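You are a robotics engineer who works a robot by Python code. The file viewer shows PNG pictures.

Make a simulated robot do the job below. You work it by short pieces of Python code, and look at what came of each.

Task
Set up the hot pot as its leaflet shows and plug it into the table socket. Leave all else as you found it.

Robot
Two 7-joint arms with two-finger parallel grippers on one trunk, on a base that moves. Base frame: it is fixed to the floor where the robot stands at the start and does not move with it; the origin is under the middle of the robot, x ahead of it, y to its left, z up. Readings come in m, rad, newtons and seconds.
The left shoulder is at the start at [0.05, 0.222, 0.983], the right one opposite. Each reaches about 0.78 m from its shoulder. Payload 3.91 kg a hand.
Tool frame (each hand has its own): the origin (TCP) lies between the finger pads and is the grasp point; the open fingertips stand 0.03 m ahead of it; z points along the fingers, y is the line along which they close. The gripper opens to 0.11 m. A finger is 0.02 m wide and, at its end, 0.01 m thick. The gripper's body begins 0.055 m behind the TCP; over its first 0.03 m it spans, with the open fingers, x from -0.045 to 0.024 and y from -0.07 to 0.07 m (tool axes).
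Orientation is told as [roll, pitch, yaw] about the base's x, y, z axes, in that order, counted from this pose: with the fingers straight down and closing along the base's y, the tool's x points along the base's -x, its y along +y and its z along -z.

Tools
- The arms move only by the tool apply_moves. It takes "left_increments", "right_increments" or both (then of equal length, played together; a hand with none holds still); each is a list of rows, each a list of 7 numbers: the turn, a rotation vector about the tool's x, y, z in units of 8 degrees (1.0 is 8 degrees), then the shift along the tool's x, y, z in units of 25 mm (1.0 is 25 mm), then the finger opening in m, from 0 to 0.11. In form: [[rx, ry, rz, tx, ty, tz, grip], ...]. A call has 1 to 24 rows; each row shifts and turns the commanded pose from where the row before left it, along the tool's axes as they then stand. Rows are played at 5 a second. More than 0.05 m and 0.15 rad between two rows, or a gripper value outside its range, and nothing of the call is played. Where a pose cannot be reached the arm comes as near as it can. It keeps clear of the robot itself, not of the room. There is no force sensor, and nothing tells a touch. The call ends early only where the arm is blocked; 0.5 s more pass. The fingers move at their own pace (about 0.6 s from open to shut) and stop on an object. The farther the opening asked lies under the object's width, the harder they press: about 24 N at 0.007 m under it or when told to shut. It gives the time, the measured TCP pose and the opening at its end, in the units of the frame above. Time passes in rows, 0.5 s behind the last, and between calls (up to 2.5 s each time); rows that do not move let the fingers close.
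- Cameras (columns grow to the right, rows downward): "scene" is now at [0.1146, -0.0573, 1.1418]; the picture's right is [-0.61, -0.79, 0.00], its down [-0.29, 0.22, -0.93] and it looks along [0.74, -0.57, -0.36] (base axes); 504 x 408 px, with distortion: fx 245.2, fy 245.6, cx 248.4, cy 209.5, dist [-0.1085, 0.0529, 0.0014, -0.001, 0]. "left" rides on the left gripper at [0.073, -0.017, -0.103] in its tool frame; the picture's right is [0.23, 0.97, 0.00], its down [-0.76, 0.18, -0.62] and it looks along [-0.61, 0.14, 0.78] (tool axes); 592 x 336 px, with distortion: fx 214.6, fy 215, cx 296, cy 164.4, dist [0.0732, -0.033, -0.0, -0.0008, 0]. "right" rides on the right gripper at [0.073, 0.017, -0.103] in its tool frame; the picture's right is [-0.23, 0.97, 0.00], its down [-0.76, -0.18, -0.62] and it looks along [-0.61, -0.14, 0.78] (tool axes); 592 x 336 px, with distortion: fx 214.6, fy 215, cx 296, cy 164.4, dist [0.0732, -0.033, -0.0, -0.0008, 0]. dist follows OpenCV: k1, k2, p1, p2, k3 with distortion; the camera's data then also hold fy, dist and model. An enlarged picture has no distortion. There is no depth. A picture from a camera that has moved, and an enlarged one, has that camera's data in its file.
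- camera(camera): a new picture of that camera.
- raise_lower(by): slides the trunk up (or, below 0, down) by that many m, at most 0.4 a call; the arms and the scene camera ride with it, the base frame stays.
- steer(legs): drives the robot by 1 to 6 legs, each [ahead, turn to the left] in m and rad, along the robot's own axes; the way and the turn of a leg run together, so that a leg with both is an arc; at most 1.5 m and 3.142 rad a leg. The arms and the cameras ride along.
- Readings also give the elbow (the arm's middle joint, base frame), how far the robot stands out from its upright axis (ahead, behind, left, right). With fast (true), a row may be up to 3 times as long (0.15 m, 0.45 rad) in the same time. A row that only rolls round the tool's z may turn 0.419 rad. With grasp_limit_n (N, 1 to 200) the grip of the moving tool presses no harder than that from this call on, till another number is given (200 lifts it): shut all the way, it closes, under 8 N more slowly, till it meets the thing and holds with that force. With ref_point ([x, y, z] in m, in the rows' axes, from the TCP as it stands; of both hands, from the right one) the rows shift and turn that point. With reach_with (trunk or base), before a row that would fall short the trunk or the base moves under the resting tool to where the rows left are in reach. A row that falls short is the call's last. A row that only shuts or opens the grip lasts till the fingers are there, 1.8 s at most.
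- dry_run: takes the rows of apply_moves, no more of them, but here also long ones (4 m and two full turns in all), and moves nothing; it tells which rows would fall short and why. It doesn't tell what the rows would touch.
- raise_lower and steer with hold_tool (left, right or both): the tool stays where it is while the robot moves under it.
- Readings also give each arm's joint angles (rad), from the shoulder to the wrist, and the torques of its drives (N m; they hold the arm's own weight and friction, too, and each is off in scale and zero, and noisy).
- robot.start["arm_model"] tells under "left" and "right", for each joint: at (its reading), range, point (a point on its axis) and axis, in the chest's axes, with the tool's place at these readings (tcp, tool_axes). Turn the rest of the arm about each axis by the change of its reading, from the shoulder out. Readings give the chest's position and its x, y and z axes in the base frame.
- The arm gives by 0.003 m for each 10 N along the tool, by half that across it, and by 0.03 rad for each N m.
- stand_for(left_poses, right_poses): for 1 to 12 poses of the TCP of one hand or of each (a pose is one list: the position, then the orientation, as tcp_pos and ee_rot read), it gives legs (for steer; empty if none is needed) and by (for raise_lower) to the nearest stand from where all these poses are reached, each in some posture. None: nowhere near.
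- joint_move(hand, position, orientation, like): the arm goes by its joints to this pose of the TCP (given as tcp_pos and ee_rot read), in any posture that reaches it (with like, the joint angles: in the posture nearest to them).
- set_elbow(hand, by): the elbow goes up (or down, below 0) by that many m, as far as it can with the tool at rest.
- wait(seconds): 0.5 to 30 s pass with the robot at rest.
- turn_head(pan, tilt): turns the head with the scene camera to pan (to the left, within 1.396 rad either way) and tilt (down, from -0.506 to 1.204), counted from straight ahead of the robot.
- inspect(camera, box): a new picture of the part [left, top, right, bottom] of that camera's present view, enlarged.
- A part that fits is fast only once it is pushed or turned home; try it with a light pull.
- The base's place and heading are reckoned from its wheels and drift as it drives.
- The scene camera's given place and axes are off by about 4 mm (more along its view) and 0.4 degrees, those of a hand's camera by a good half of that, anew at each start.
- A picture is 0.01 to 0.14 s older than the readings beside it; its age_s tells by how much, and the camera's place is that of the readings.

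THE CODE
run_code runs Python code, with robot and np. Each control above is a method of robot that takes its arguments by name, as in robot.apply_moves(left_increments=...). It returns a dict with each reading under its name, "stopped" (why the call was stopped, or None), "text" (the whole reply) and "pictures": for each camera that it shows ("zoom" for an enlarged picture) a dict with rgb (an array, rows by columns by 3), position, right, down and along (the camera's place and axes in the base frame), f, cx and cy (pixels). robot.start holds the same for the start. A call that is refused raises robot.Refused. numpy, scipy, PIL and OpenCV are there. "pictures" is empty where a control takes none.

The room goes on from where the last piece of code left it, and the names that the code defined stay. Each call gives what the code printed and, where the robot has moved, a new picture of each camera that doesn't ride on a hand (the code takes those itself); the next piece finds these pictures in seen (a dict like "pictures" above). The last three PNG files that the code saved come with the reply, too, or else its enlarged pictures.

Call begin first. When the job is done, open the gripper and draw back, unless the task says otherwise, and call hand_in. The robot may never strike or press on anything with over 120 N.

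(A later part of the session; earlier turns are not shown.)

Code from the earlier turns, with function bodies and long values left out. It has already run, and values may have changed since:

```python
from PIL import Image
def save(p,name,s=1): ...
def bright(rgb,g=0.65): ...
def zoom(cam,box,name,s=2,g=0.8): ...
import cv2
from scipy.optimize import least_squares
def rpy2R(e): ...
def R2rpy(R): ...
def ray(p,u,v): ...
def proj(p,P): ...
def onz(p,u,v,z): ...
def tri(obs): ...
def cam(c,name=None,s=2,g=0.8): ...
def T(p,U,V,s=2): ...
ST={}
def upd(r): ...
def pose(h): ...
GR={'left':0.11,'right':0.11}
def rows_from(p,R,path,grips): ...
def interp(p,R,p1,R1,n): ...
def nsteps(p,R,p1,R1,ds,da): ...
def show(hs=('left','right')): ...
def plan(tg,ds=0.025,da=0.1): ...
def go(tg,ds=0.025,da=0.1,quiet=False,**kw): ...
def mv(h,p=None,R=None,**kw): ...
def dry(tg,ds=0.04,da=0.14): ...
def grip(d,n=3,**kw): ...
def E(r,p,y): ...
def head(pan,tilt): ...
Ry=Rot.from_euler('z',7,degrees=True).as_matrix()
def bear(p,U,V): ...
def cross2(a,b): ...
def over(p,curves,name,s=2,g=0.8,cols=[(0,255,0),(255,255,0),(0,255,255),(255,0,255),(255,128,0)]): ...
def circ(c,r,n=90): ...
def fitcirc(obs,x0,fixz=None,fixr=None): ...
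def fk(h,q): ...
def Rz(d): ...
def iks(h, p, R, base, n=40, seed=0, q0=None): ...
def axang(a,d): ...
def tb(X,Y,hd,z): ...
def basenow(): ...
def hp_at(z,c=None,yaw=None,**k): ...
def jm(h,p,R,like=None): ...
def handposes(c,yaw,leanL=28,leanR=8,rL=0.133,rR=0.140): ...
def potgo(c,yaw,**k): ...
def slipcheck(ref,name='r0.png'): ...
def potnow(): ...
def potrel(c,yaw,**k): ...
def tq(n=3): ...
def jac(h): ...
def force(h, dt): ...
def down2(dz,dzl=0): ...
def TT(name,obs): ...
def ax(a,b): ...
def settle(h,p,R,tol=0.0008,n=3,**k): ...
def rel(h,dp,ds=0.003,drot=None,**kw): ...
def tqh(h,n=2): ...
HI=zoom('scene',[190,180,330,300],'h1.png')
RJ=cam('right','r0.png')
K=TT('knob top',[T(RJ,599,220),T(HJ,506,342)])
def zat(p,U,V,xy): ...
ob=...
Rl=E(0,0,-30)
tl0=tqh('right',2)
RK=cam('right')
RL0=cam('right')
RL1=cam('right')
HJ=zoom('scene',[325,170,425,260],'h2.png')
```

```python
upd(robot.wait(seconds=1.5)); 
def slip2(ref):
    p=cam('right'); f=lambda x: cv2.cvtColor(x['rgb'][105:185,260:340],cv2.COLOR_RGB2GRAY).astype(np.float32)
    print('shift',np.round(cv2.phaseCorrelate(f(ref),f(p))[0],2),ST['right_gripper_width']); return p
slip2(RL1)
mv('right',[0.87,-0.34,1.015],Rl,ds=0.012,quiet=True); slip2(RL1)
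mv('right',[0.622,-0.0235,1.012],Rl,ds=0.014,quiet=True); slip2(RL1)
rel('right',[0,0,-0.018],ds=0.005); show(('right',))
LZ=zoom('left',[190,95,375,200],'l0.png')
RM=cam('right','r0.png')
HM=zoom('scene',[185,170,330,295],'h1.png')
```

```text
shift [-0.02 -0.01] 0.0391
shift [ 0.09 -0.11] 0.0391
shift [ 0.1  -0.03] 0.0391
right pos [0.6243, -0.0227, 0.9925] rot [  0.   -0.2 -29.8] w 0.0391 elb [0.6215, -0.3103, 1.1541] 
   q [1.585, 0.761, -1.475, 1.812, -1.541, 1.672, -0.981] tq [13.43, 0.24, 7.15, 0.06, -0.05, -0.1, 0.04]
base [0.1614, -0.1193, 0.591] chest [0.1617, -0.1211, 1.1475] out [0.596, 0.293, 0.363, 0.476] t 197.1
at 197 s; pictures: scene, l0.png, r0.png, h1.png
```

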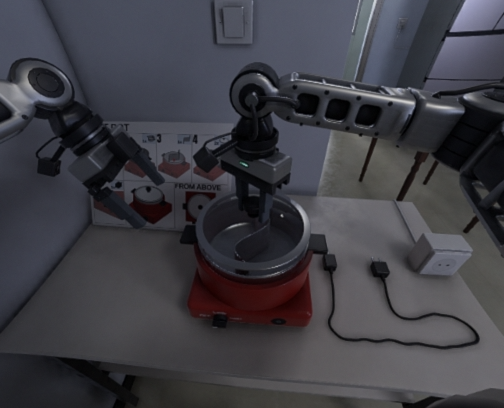

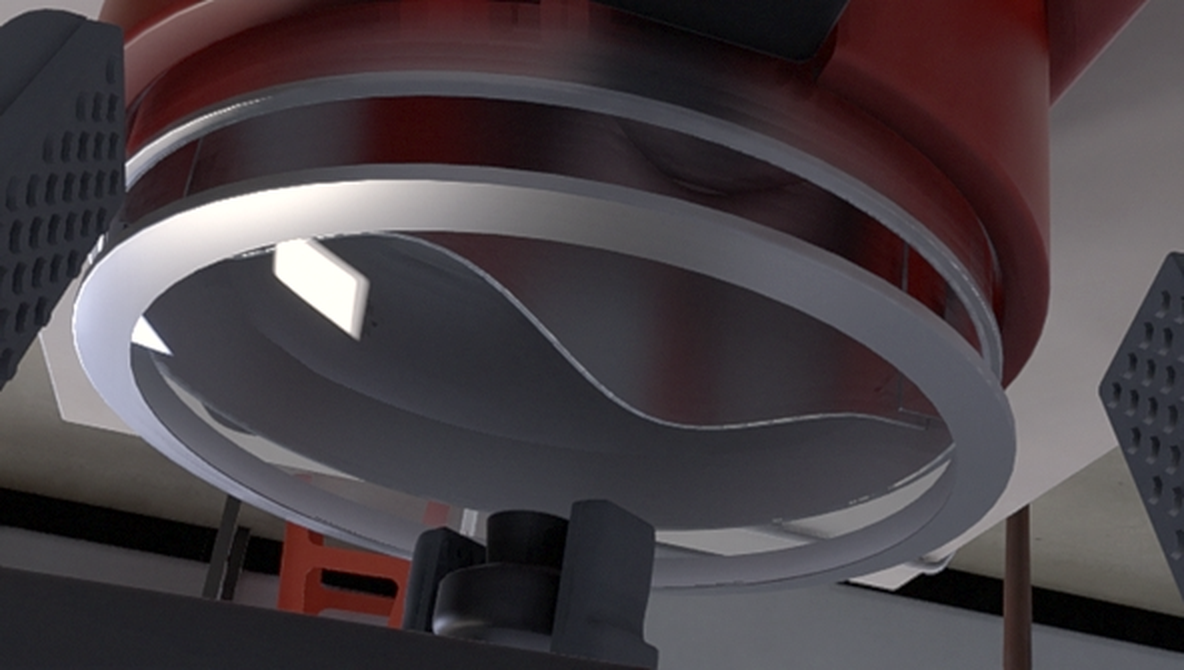

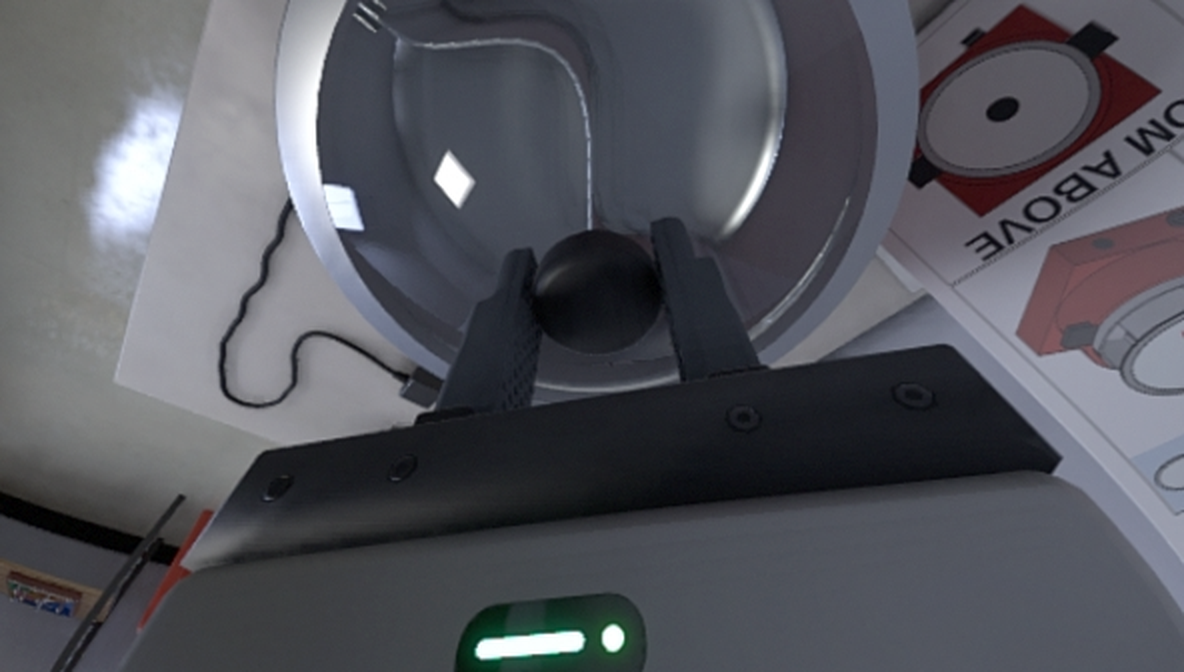

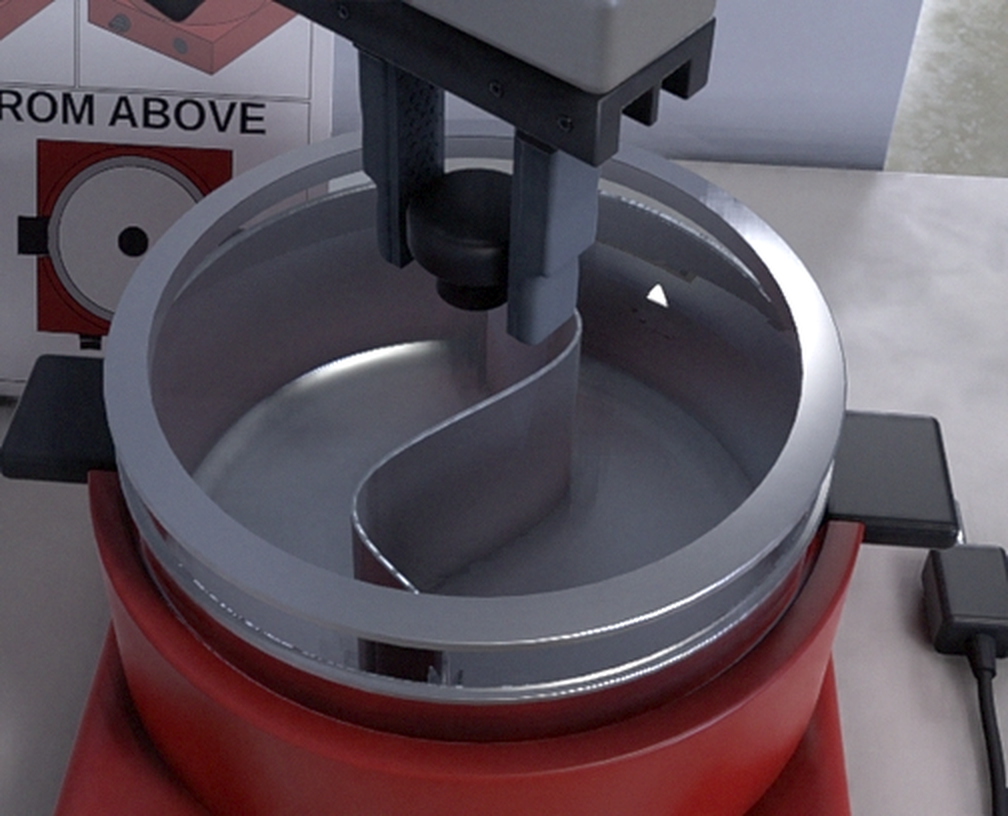

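```python
potL=[T(LZ,*q) for q in [(126,160),(250,92),(440,70),(650,100),(850,178),(960,258),(1002,360)]]
lidL=[T(LZ,*q) for q in [(74,315),(130,238),(260,190),(430,179),(650,202),(850,268),(970,350),(1016,440),(960,535),(850,578),(150,448)]]
potH=[T(HM,*q) for q in [(121,490),(200,600),(330,675),(480,703),(650,680),(780,595),(833,480)]]
lidH=[T(HM,*q) for q in [(104,385),(150,250),(250,167),(450,120),(680,165),(800,260),(847,395),(800,525),(680,605),(480,642),(300,612),(160,525)]]
lidR=[T(RM,*q) for q in [(293,2),(276,100),(292,205),(350,305),(410,360),(820,322),(885,230),(918,100),(906,2)]]
x0=[0.62,-0.02,0.93,0.11]
for n,o in (('potL',potL),('potH',potH),('lidL',lidL),('lidH',lidH),('lidR',lidR)): print(n,fitcirc(o,x0,fixr=0.1105))
print('pot',fitcirc(potL+potH,x0)); print('lid',fitcirc(lidL+lidH,x0))
```

```text
potL (array([ 0.6222, -0.0251,  0.9177,  0.11  ]), np.float64(0.00060010973758097))
potH (array([ 0.6115, -0.0237,  0.9225,  0.11  ]), np.float64(0.0013984385918847514))
lidL (array([ 0.6238, -0.0202,  0.9429,  0.11  ]), np.float64(0.0016893384081901885))
lidH (array([ 0.6132, -0.0217,  0.9448,  0.11  ]), np.float64(0.0017653354200009297))
lidR (array([ 0.6252, -0.0223,  0.942 ,  0.11  ]), np.float64(0.0010072996100395082))
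pot (array([ 0.6179, -0.024 ,  0.9215,  0.1134]), np.float64(0.0059639301361817665))
lid (array([ 0.6205, -0.022 ,  0.9416,  0.1115]), np.float64(0.005033140201904138))
at 197 s; pictures: none, as the robot has not moved
```

```python
rel('right',[-0.0017,-0.0022,-0.008],ds=0.003); tl1=tqh('right',3)
for dz in (0.006,0.003,0.002,0.002,0.002,0.002,0.002,0.002):
    rel('right',[0,0,-dz],ds=0.002); f=force('right',tqh('right')-tl1); print(ST['right_tcp_pos'],f)
    if f[2]<-3.5: break
LZ=zoom('left',[190,95,375,200],'l0.png')
HM=zoom('scene',[185,170,330,295],'h1.png')
```

```text
[0.6216, -0.0276, 0.9793] [ 0.1298 -0.332   0.1227]
[0.6215, -0.0271, 0.9751] [ 0.0202 -0.3321 -0.5542]
[0.6207, -0.0277, 0.974] [ 0.1476 -0.0826 -0.4374]
[0.6208, -0.0276, 0.9739] [-0.3548 -0.1407 -6.6165]
at 206 s; pictures: scene, l0.png, h1.png
```

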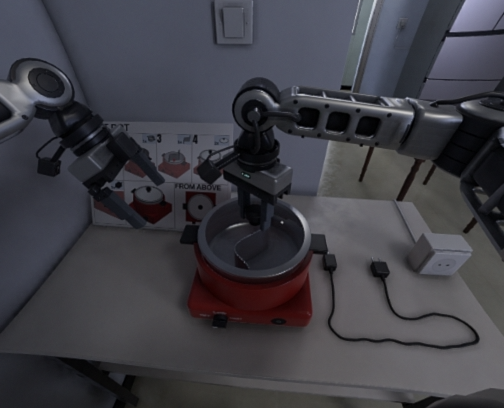

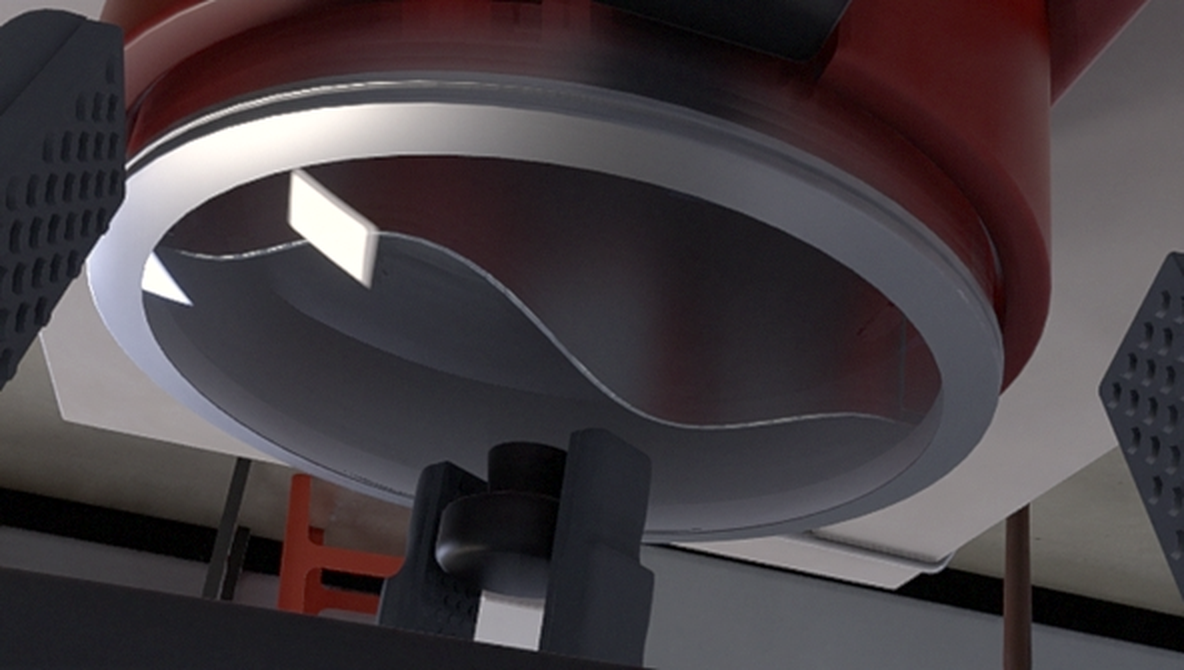

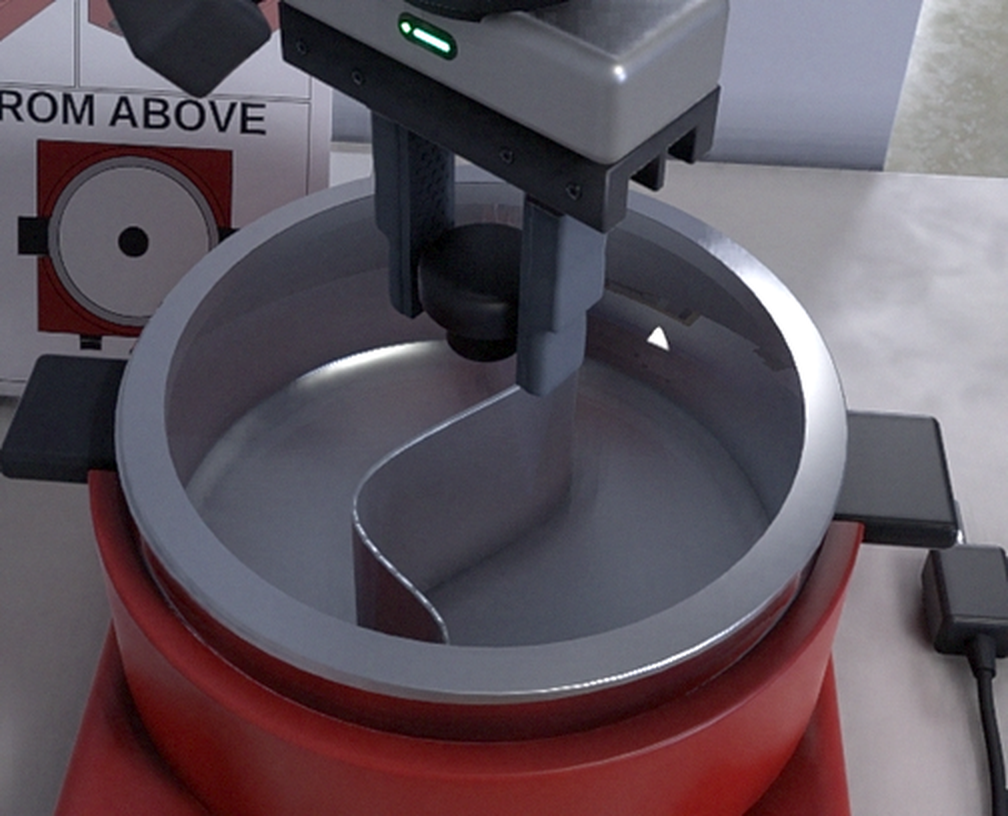

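```python
grip({'right':0.065},n=3)
rel('right',[0,0,0.06],ds=0.012)
mv('right',[0.68,-0.25,1.03],E(0,0,7),quiet=True)
LZ=zoom('left',[190,95,375,200],'l0.png')
GR['right']=0.06
mv('right',[0.715,-0.26,0.90],E(0,0,7),ds=0.015)
RN=cam('right','r0.png')
HN=zoom('scene',[185,170,345,335],'h1.png')
```

```text
{'right': 0.0649} None
right pos [0.7145, -0.2605, 0.9042] rot [-0.3  0.   6.6] w 0.0601 elb [0.5404, -0.4887, 1.1314] 
   q [1.34, 1.421, -1.478, 1.817, -1.641, 1.454, -2.272] tq [7.32, 1.81, 5.63, 0.5, -0.05, -0.07, -0.03]
base [0.1614, -0.1193, 0.591] chest [0.1621, -0.1218, 1.1449] out [0.596, 0.293, 0.363, 0.572] t 213.3
at 213 s; pictures: scene, l0.png, r0.png, h1.png
```

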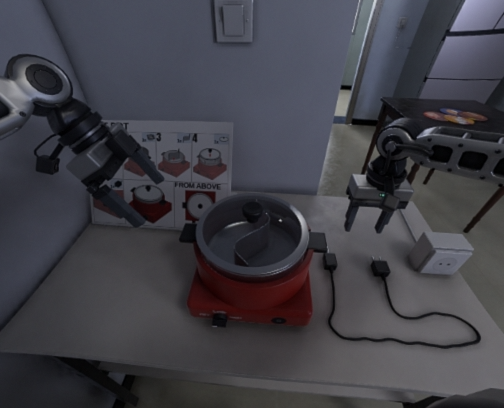

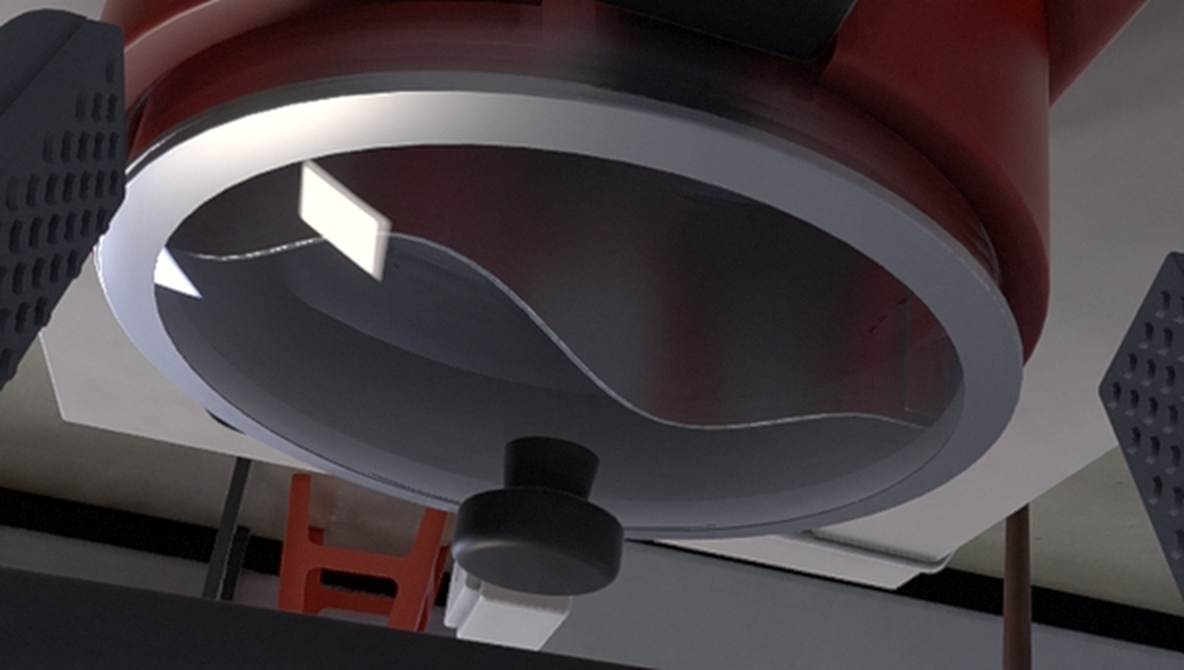

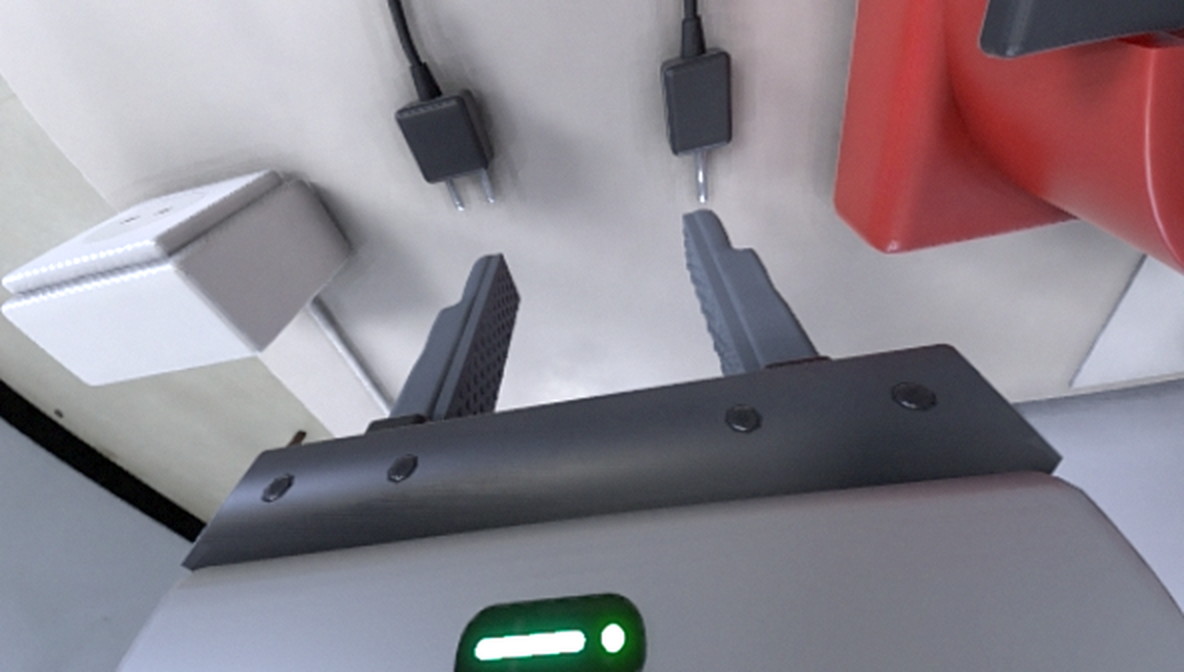

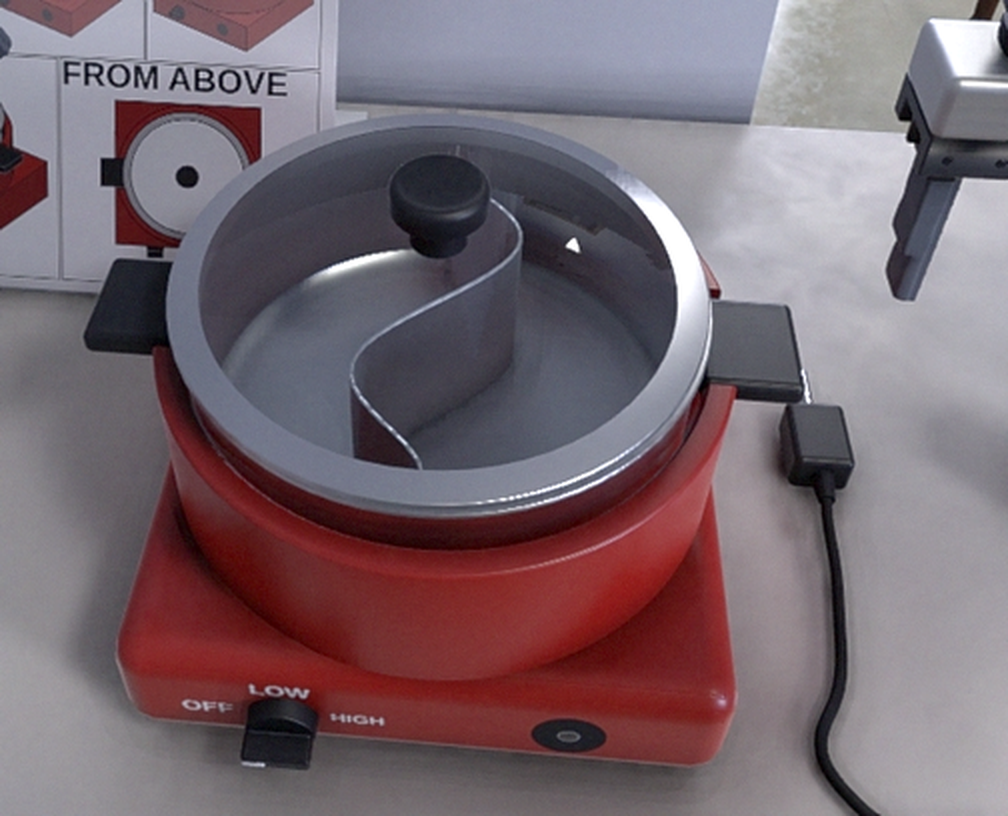

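```python
def fitcirc3(obs,r,x0):
    def res(x):
        n=np.array([x[3],x[4],1.]); out=[]
        for o in obs:
            a,d=ray(*o); P=a+d*np.dot(x[:3]-a,n)/np.dot(d,n); out.append(np.linalg.norm(P-x[:3])-r)
        return out
    s=least_squares(res,list(x0)+[0,0]); return s.x[:3],np.degrees(s.x[3:]),np.abs(s.fun).max()
lid2=[T(LZ,*q) for q in [(96,260),(160,160),(260,108),(420,91),(650,118),(850,188),(970,270),(1022,370),(980,455),(850,518),(700,538),(400,490),(230,425)]]
print('lid L',fitcirc3(lid2,0.1105,[0.62,-0.02,0.92]),fitcirc(lid2,x0,fixr=0.1105))
lid2H=[T(HN,*q) for q in [(166,300),(205,200),(300,135),(430,113),(570,142),(670,215),(712,310),(680,415),(580,485),(450,506),(300,473),(200,392)]]
print('lid H',fitcirc3(lid2H,0.1105,[0.62,-0.02,0.92]),fitcirc(lid2H,x0,fixr=0.1105))
print('knob',tri([T(LZ,536,560),T(HN,439,183)]))
RZ1=zoom('right',[290,0,410,115],'r0.png')
RZ2=zoom('right',[165,10,285,115],'r1.png')
HO=zoom('scene',[310,240,400,290],'h1.png')
```

```text
lid L (array([ 0.6237, -0.0204,  0.9259]), array([-0.0746, -0.2939]), np.float64(0.002866732687108159)) (array([ 0.6243, -0.0215,  0.9252,  0.11  ]), np.float64(0.003506251771593416))
lid H (array([ 0.613 , -0.0212,  0.9276]), array([ 0.8159, -2.6655]), np.float64(0.00040633048741818556)) (array([ 0.6135, -0.0196,  0.9268,  0.11  ]), np.float64(0.00271321574871676))
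knob (array([ 0.6223, -0.0185,  0.9726]), [0.0023, 0.0023])
at 213 s; pictures: r0.png, r1.png, h1.png
```

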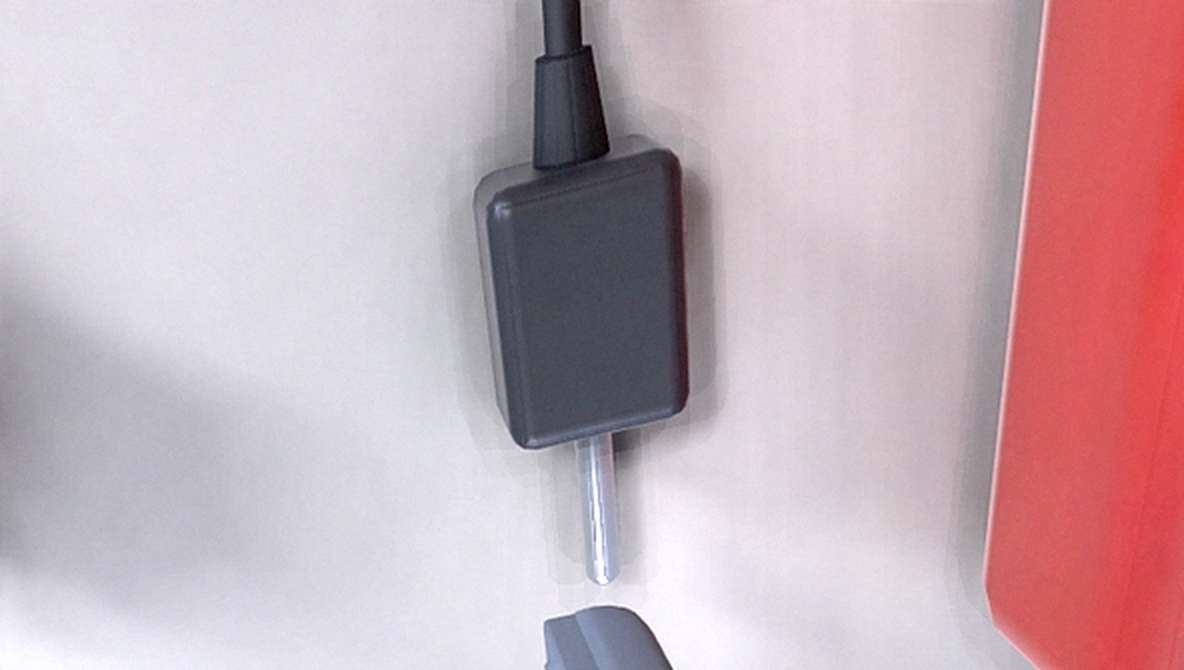

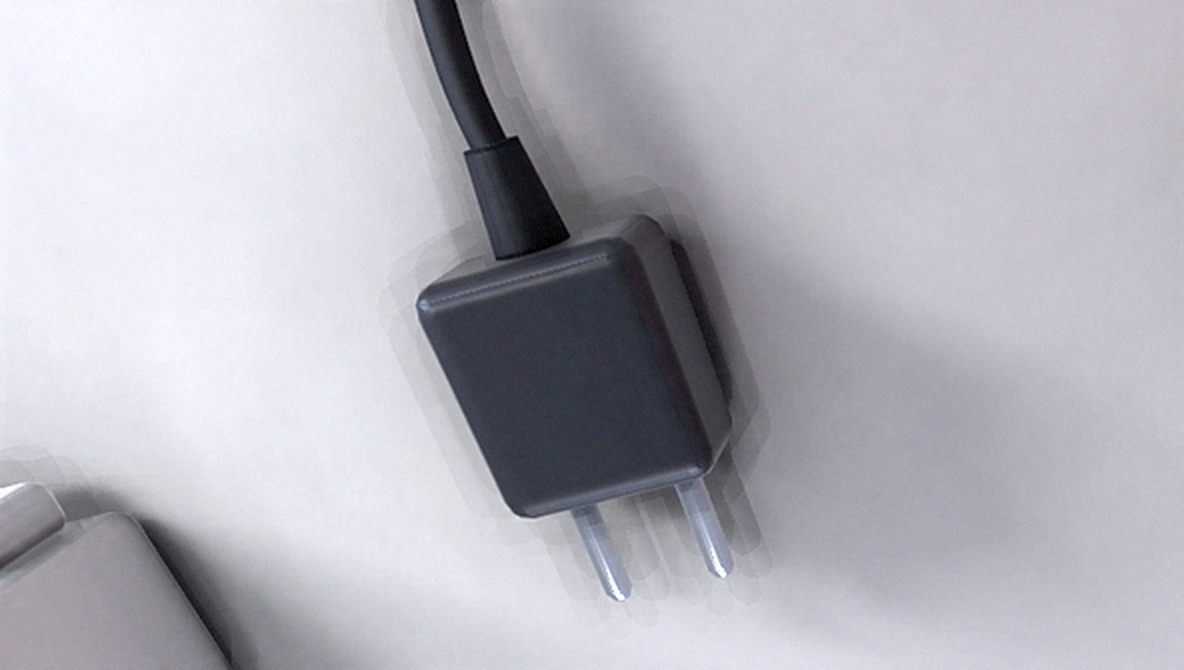

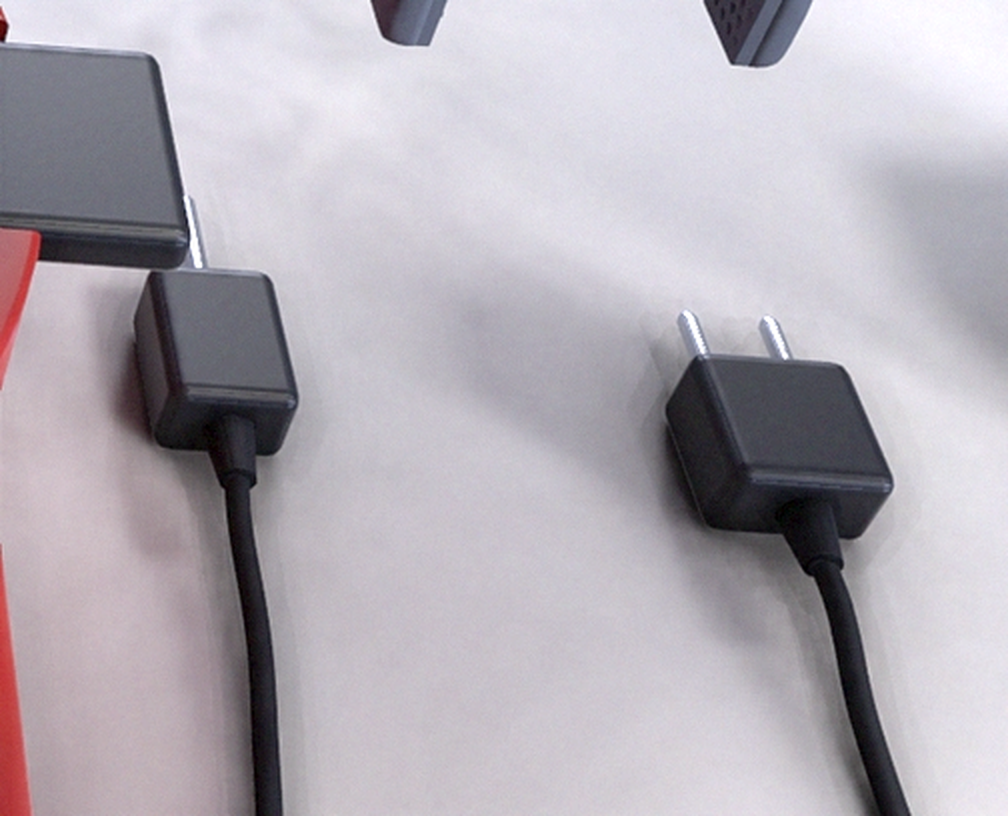

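```python
obI=[T(HI,*q) for q in [(83,390),(130,255),(270,153),(460,116),(650,155),(780,255),(829,400),(790,530),(680,622),(480,667),(300,640),(150,545)]]
print('pot H ref',fitcirc3(obI,0.1105,[0.62,-0.02,0.92]))
tgt=([0.56,0.20,0.965],E(0,-62,-76))
dry({'left':tgt})
mv('left',*tgt,ds=0.015)
LS=cam('left','l1.png')
```

```text
pot H ref (array([ 0.6121, -0.023 ,  0.9216]), array([-0.1718, -0.0145]), np.float64(0.0011956773507233315))
every row is in reach
left pos [0.5582, 0.1988, 0.9665] rot [ -0.5 -61.9 -75.7] w 0.1098 elb [0.2331, 0.325, 1.0439] 
   q [1.161, 0.445, -1.08, 1.084, 2.166, -1.447, -1.41] tq [14.27, 0.43, 4.34, 2.79, 0.69, 0.15, 0.09]
base [0.1614, -0.1193, 0.591] chest [0.162, -0.1219, 1.1449] out [0.616, 0.293, 0.407, 0.572] t 214.9
at 215 s; pictures: scene, l1.png
```

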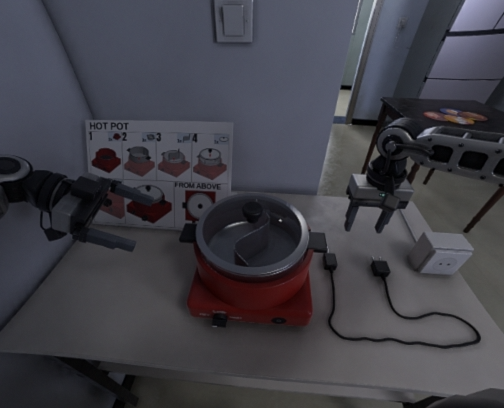

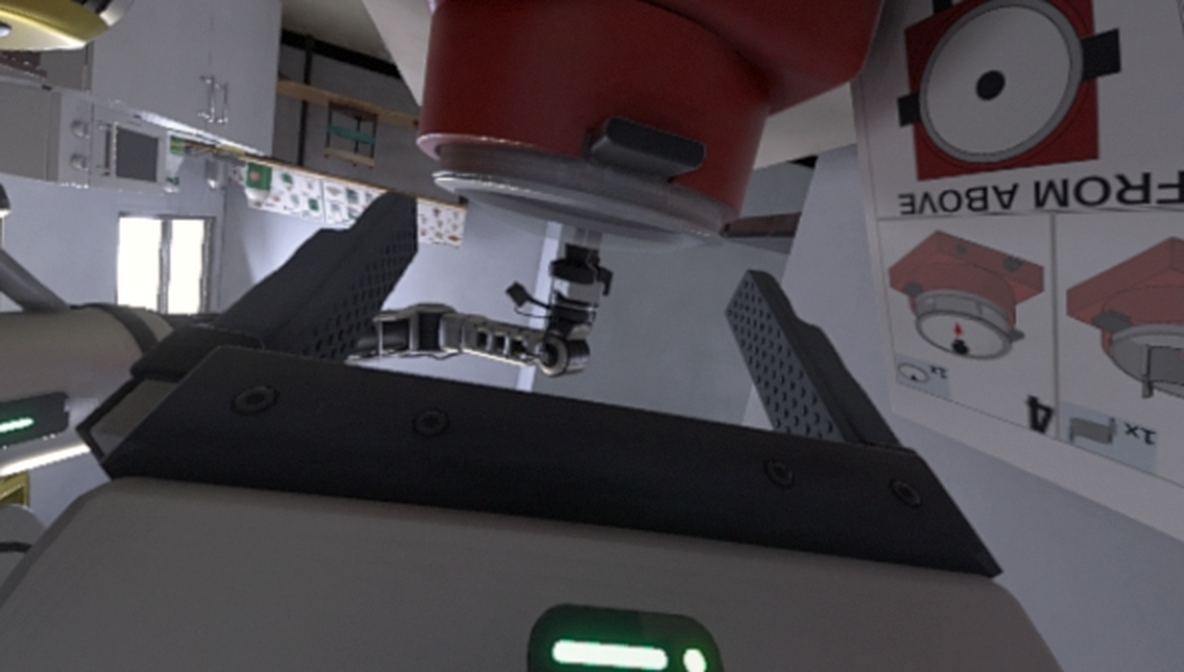

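```python
LS1=zoom('left',[205,50,385,150],'l0.png',g=0.6)
HS=zoom('scene',[188,185,320,290],'h1.png',g=0.6)
mv('left',[0.56,0.14,1.04],E(0,-28,-76),ds=0.015); print(Ry.T@ST['left_elbow'])
```

```text
left pos [0.5595, 0.1401, 1.0403] rot [  0.3 -28.3 -76. ] w 0.1098 elb [0.2719, 0.3191, 1.1411] 
   q [1.536, 0.351, -1.306, 1.358, 1.868, -1.497, -0.887] tq [13.24, 0.54, 5.28, 0.73, 0.34, 0.4, -0.03]
base [0.1614, -0.1193, 0.591] chest [0.162, -0.1218, 1.1452] out [0.558, 0.293, 0.376, 0.572] t 216.8
[0.3088 0.2836 1.1411]
at 217 s; pictures: scene, l0.png, h1.png
```

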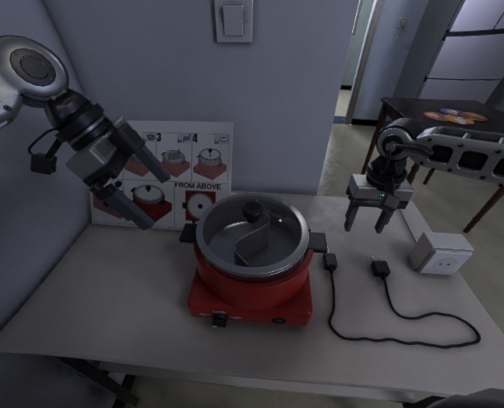

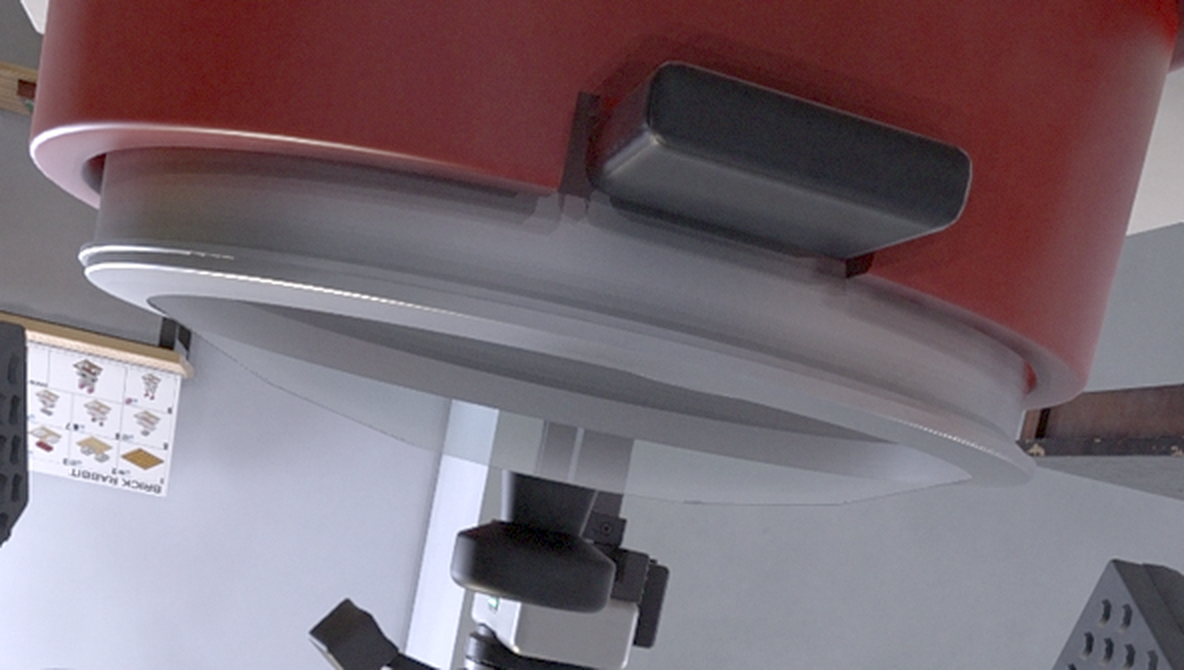

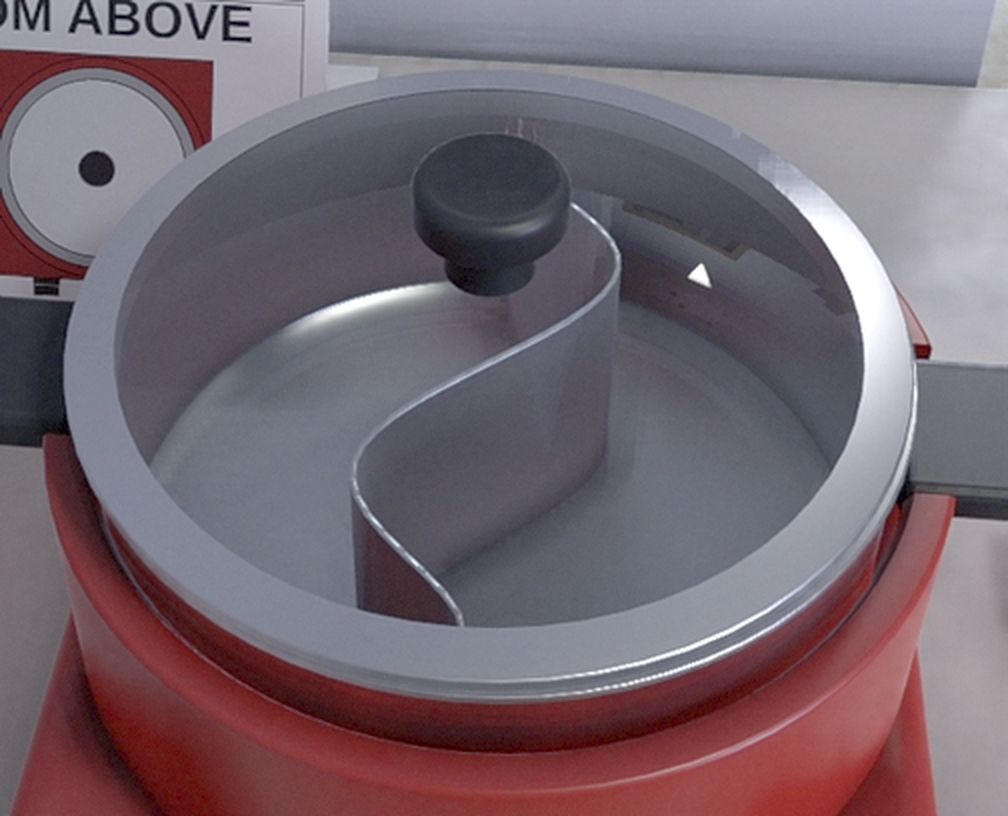

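```python
from scipy.ndimage import map_coordinates,gaussian_filter
def edgefit(p,c,r,sign,rng=0.004,n=120,tilt=True):
    g=gaussian_filter(p['rgb'].astype(float).mean(2),0.8); obs=[]
    for a in np.linspace(0,2*np.pi,n,endpoint=False):
        rr=np.linspace(r-rng,r+rng,81); P=np.array(c)+np.outer(rr,[np.cos(a),np.sin(a),0]); uv=proj(p,P)
        if uv.min()<2 or uv[:,0].max()>g.shape[1]-3 or uv[:,1].max()>g.shape[0]-3: continue
        v=map_coordinates(g,[uv[:,1],uv[:,0]],order=1); d=np.gradient(v)*sign; k=np.argmax(d)
        if 3<k<77: obs.append((p,*uv[k]))
    def res(x):
        nn=np.array([x[3],x[4],1.]); out=[]
        for o in obs:
            a,d=ray(*o); P=a+d*np.dot(x[:3]-a,nn)/np.dot(d,nn); out.append(np.linalg.norm(P-x[:3])-r)
        return out
    s=least_squares(res,list(c)+[0,0],loss='cauchy',f_scale=0.0003)
    return s.x[:3],np.degrees(s.x[3:]),np.median(np.abs(s.fun)),len(obs),obs
ob=[T(HS,*q) for q in [(114,360),(170,205),(300,122),(490,88),(700,140),(830,260),(864,380),(800,520),(650,608),(490,628),(300,590),(160,490)]]
x,e=fitcirc(ob,x0,fixz=0.929); print(x,e)
r=edgefit(HS,[x[0],x[1],0.929],x[3],1); print(r[:4])
over(HS,[circ([x[0],x[1],0.929],x[3]),[onz(*o,0.929) for o in r[4]]],'h1.png')
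r2=edgefit(HI,[0.6121,-0.023,0.9216],0.1065,1,rng=0.003); print('pot',r2[:4])
```

```text
[ 0.6131 -0.0191  0.93    0.0976] 0.0014475795188873958
(array([ 0.6146, -0.0194,  0.928 ]), array([-0.058 , -0.1947]), np.float64(7.561808901016681e-05), 120)
pot (array([ 0.6112, -0.0232,  0.924 ]), array([0.4115, 0.0415]), np.float64(0.00016245402285993554), 120)
at 217 s; pictures: h1.png
```

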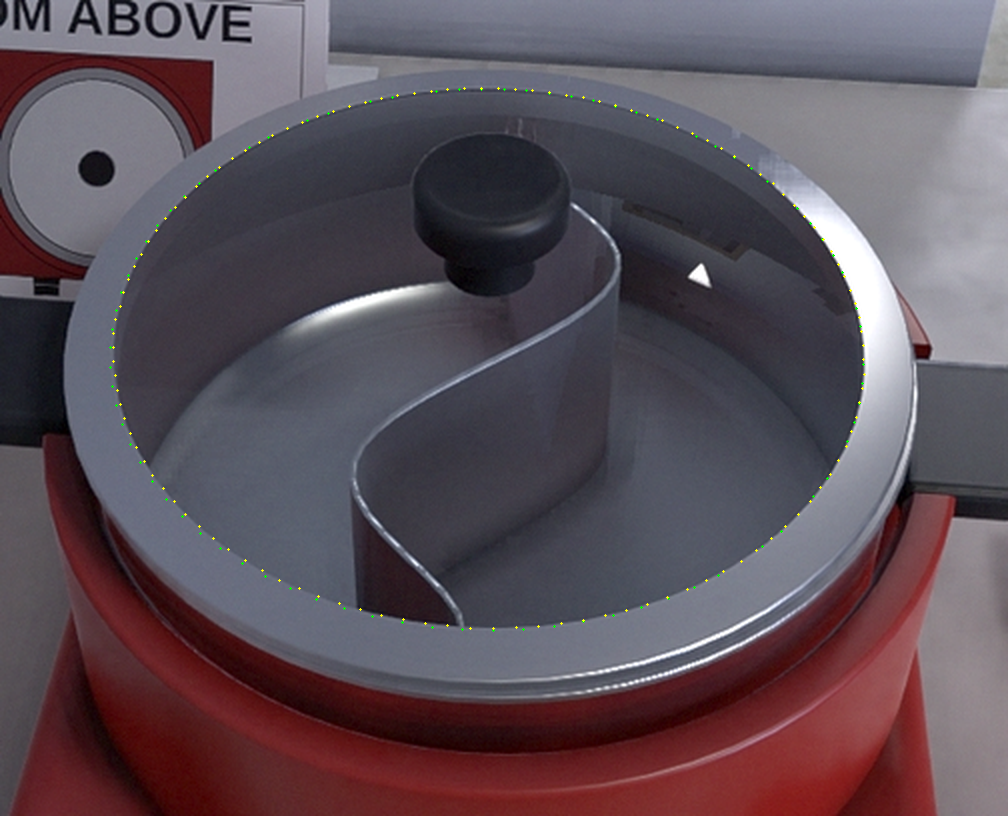

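```python
GR['right']=0.06
mv('right',[0.70,-0.24,1.04],E(0,0,-10),quiet=True)
mv('right',[0.6245,-0.0205,1.04],E(0,0,-30),quiet=True)
mv('right',[0.6245,-0.0205,0.9765],E(0,0,-30),ds=0.008)
RK2=cam('right')
def rampgrip(h,a,b,n):
    GR[h]=b; r=upd(robot.apply_moves(**{h+'_increments':[[0,0,0,0,0,0,float(g)] for g in np.linspace(a,b,n)]})); print(ST[h+'_gripper_width'])
rampgrip('right',0.055,0.030,6); grip({'right':0.0},n=3)
RK3=cam('right')
Image.fromarray(bright(np.vstack([RK2['rgb'][60:230,180:420],RK3['rgb'][60:230,180:420]]),0.7)).resize((600,850),Image.LANCZOS).save('r0.png')
HS=zoom('scene',[188,185,320,290],'h1.png',g=0.6)
print(edgefit(HS,[0.6146,-0.0194,0.928],0.0976,1)[:4])
```

```text
right pos [0.6232, -0.022, 0.9764] rot [  0.   -0.2 -30. ] w 0.0601 elb [0.6236, -0.3092, 1.1273] 
   q [1.496, 0.754, -1.396, 1.815, -1.597, 1.705, -0.976] tq [12.22, 0.45, 5.63, 0.03, 0.01, -0.07, 0.01]
base [0.1614, -0.1193, 0.591] chest [0.1618, -0.121, 1.1438] out [0.557, 0.293, 0.375, 0.476] t 222.9
0.0392
{'right': 0.0391} None
(array([ 0.6136, -0.0213,  0.9279]), array([-0.003 , -0.2089]), np.float64(8.759797576232686e-05), 117)
at 225 s; pictures: scene, r0.png, h1.png
```

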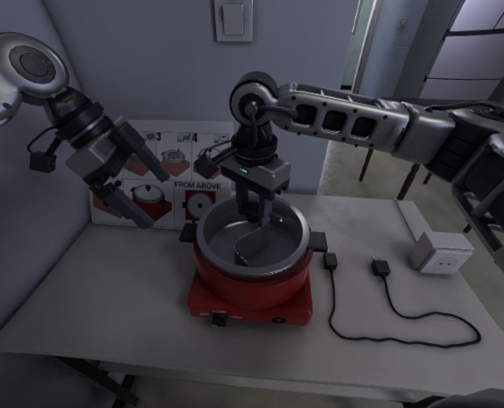

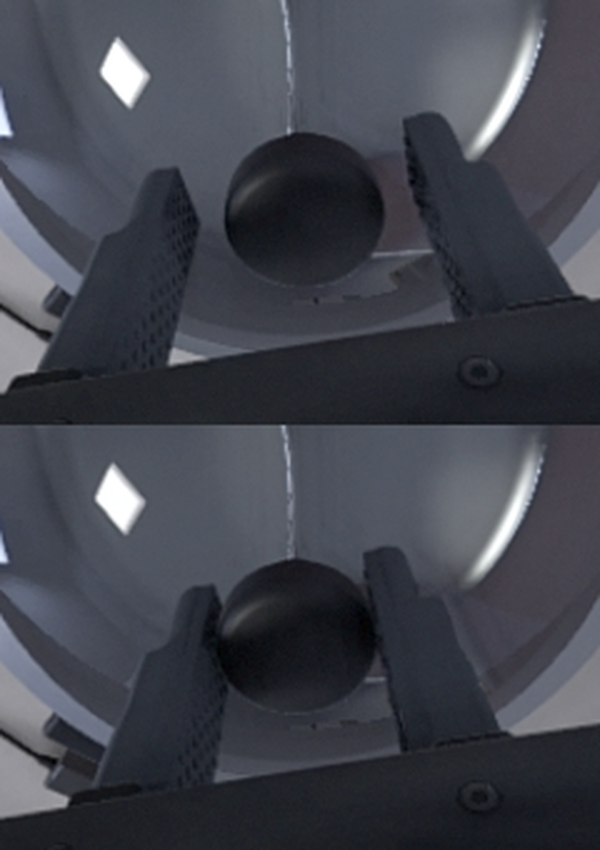

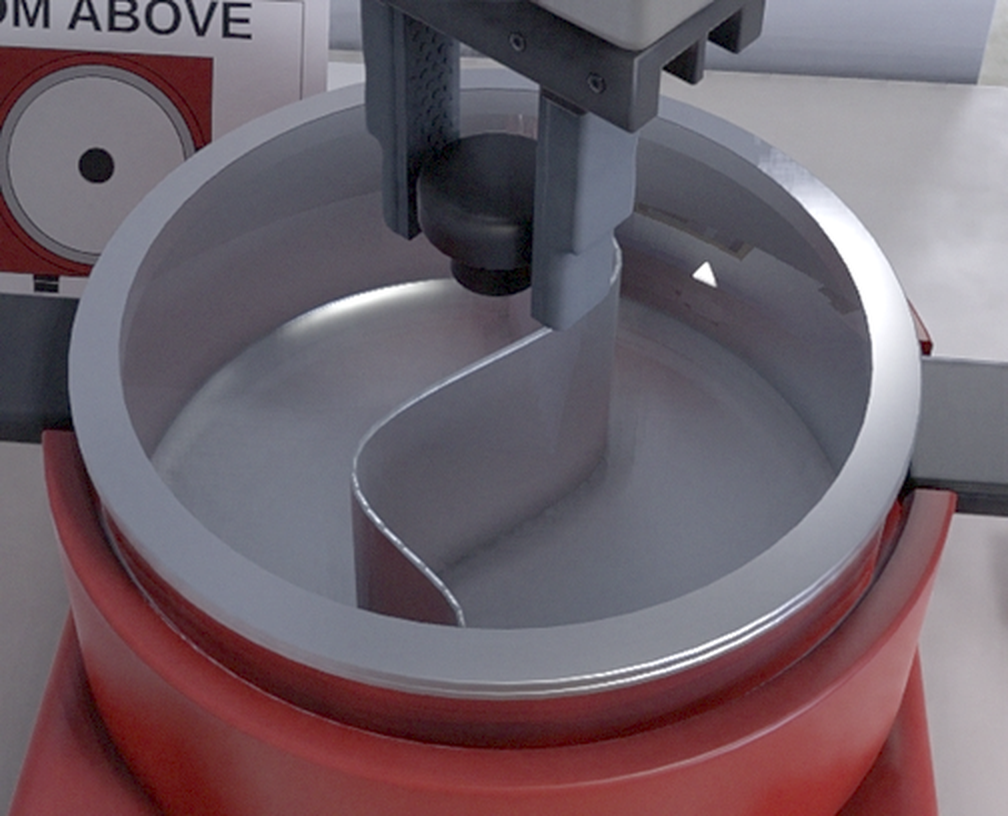

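```python
rel('right',[-0.002,-0.0018,0.0],ds=0.001)
HS=zoom('scene',[188,185,320,290],'h1.png',g=0.6); print(edgefit(HS,[0.612,-0.023,0.928],0.0976,1)[:4])
rampgrip('right',0.033,0.06,10)
HS=zoom('scene',[188,185,320,290],'h1.png',g=0.6); print(edgefit(HS,[0.612,-0.023,0.928],0.0976,1)[:4])
rel('right',[0,0,0.065],ds=0.008)
HS=zoom('scene',[188,185,320,290],'h1.png',g=0.6); print(edgefit(HS,[0.612,-0.023,0.928],0.0976,1)[:4])
zc=0.767
for n,q in {'conn tip':(603,584),'pin base':(595,436),'relief base':(570,150),'relief end':(563,52)}.items(): print(n,onz(*T(RZ1,*q),zc))
print([onz(*T(RZ1,*q),0.777) for q in [(488,200),(678,146),(689,410),(520,450)]])
print('tip',tri([T(RZ1,603,584),T(HO,189,198)]),'relief end',tri([T(RZ1,563,52),T(HO,237,475)]))
print('top corners',tri([T(RZ1,497,208),T(HO,295,398)]),tri([T(RZ1,670,157),T(HO,182,394)]))
print('plug tips',tri([T(RZ2,722,577),T(HO,685,312)]),tri([T(RZ2,620,601),T(HO,765,317)]))
```

```text
(array([ 0.6116, -0.0227,  0.9279]), array([-0.0233, -0.1891]), np.float64(8.507479568006793e-05), 117)
0.0597
(array([ 0.612 , -0.0229,  0.928 ]), array([ 0.0351, -0.2127]), np.float64(7.100926570795252e-05), 115)
(array([ 0.6119, -0.0229,  0.9281]), array([-0.057 , -0.1831]), np.float64(8.13731691171743e-05), 119)
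conn tip [ 0.7448 -0.2003  0.767 ]
pin base [ 0.7168 -0.203   0.767 ]
relief base [ 0.672  -0.2086  0.767 ]
relief end [ 0.6591 -0.2101  0.767 ]
[array([ 0.6759, -0.2229,  0.777 ]), array([ 0.672 , -0.1942,  0.777 ]), array([ 0.7111, -0.1893,  0.777 ]), array([ 0.7145, -0.2178,  0.777 ])]
tip (array([ 0.7426, -0.2026,  0.7655]), [0.0035, 0.0035]) relief end (array([ 0.6582, -0.2112,  0.7643]), [0.0019, 0.0019])
top corners (array([ 0.6765, -0.223 ,  0.7732]), [0.0024, 0.0024]) (array([ 0.6721, -0.1968,  0.774 ]), [0.0027, 0.0027])
plug tips (array([ 0.7358, -0.3258,  0.7554]), [0.0013, 0.0013]) (array([ 0.7389, -0.346 ,  0.7544]), [0.0008, 0.0008])
at 232 s; pictures: scene, h1.png
```

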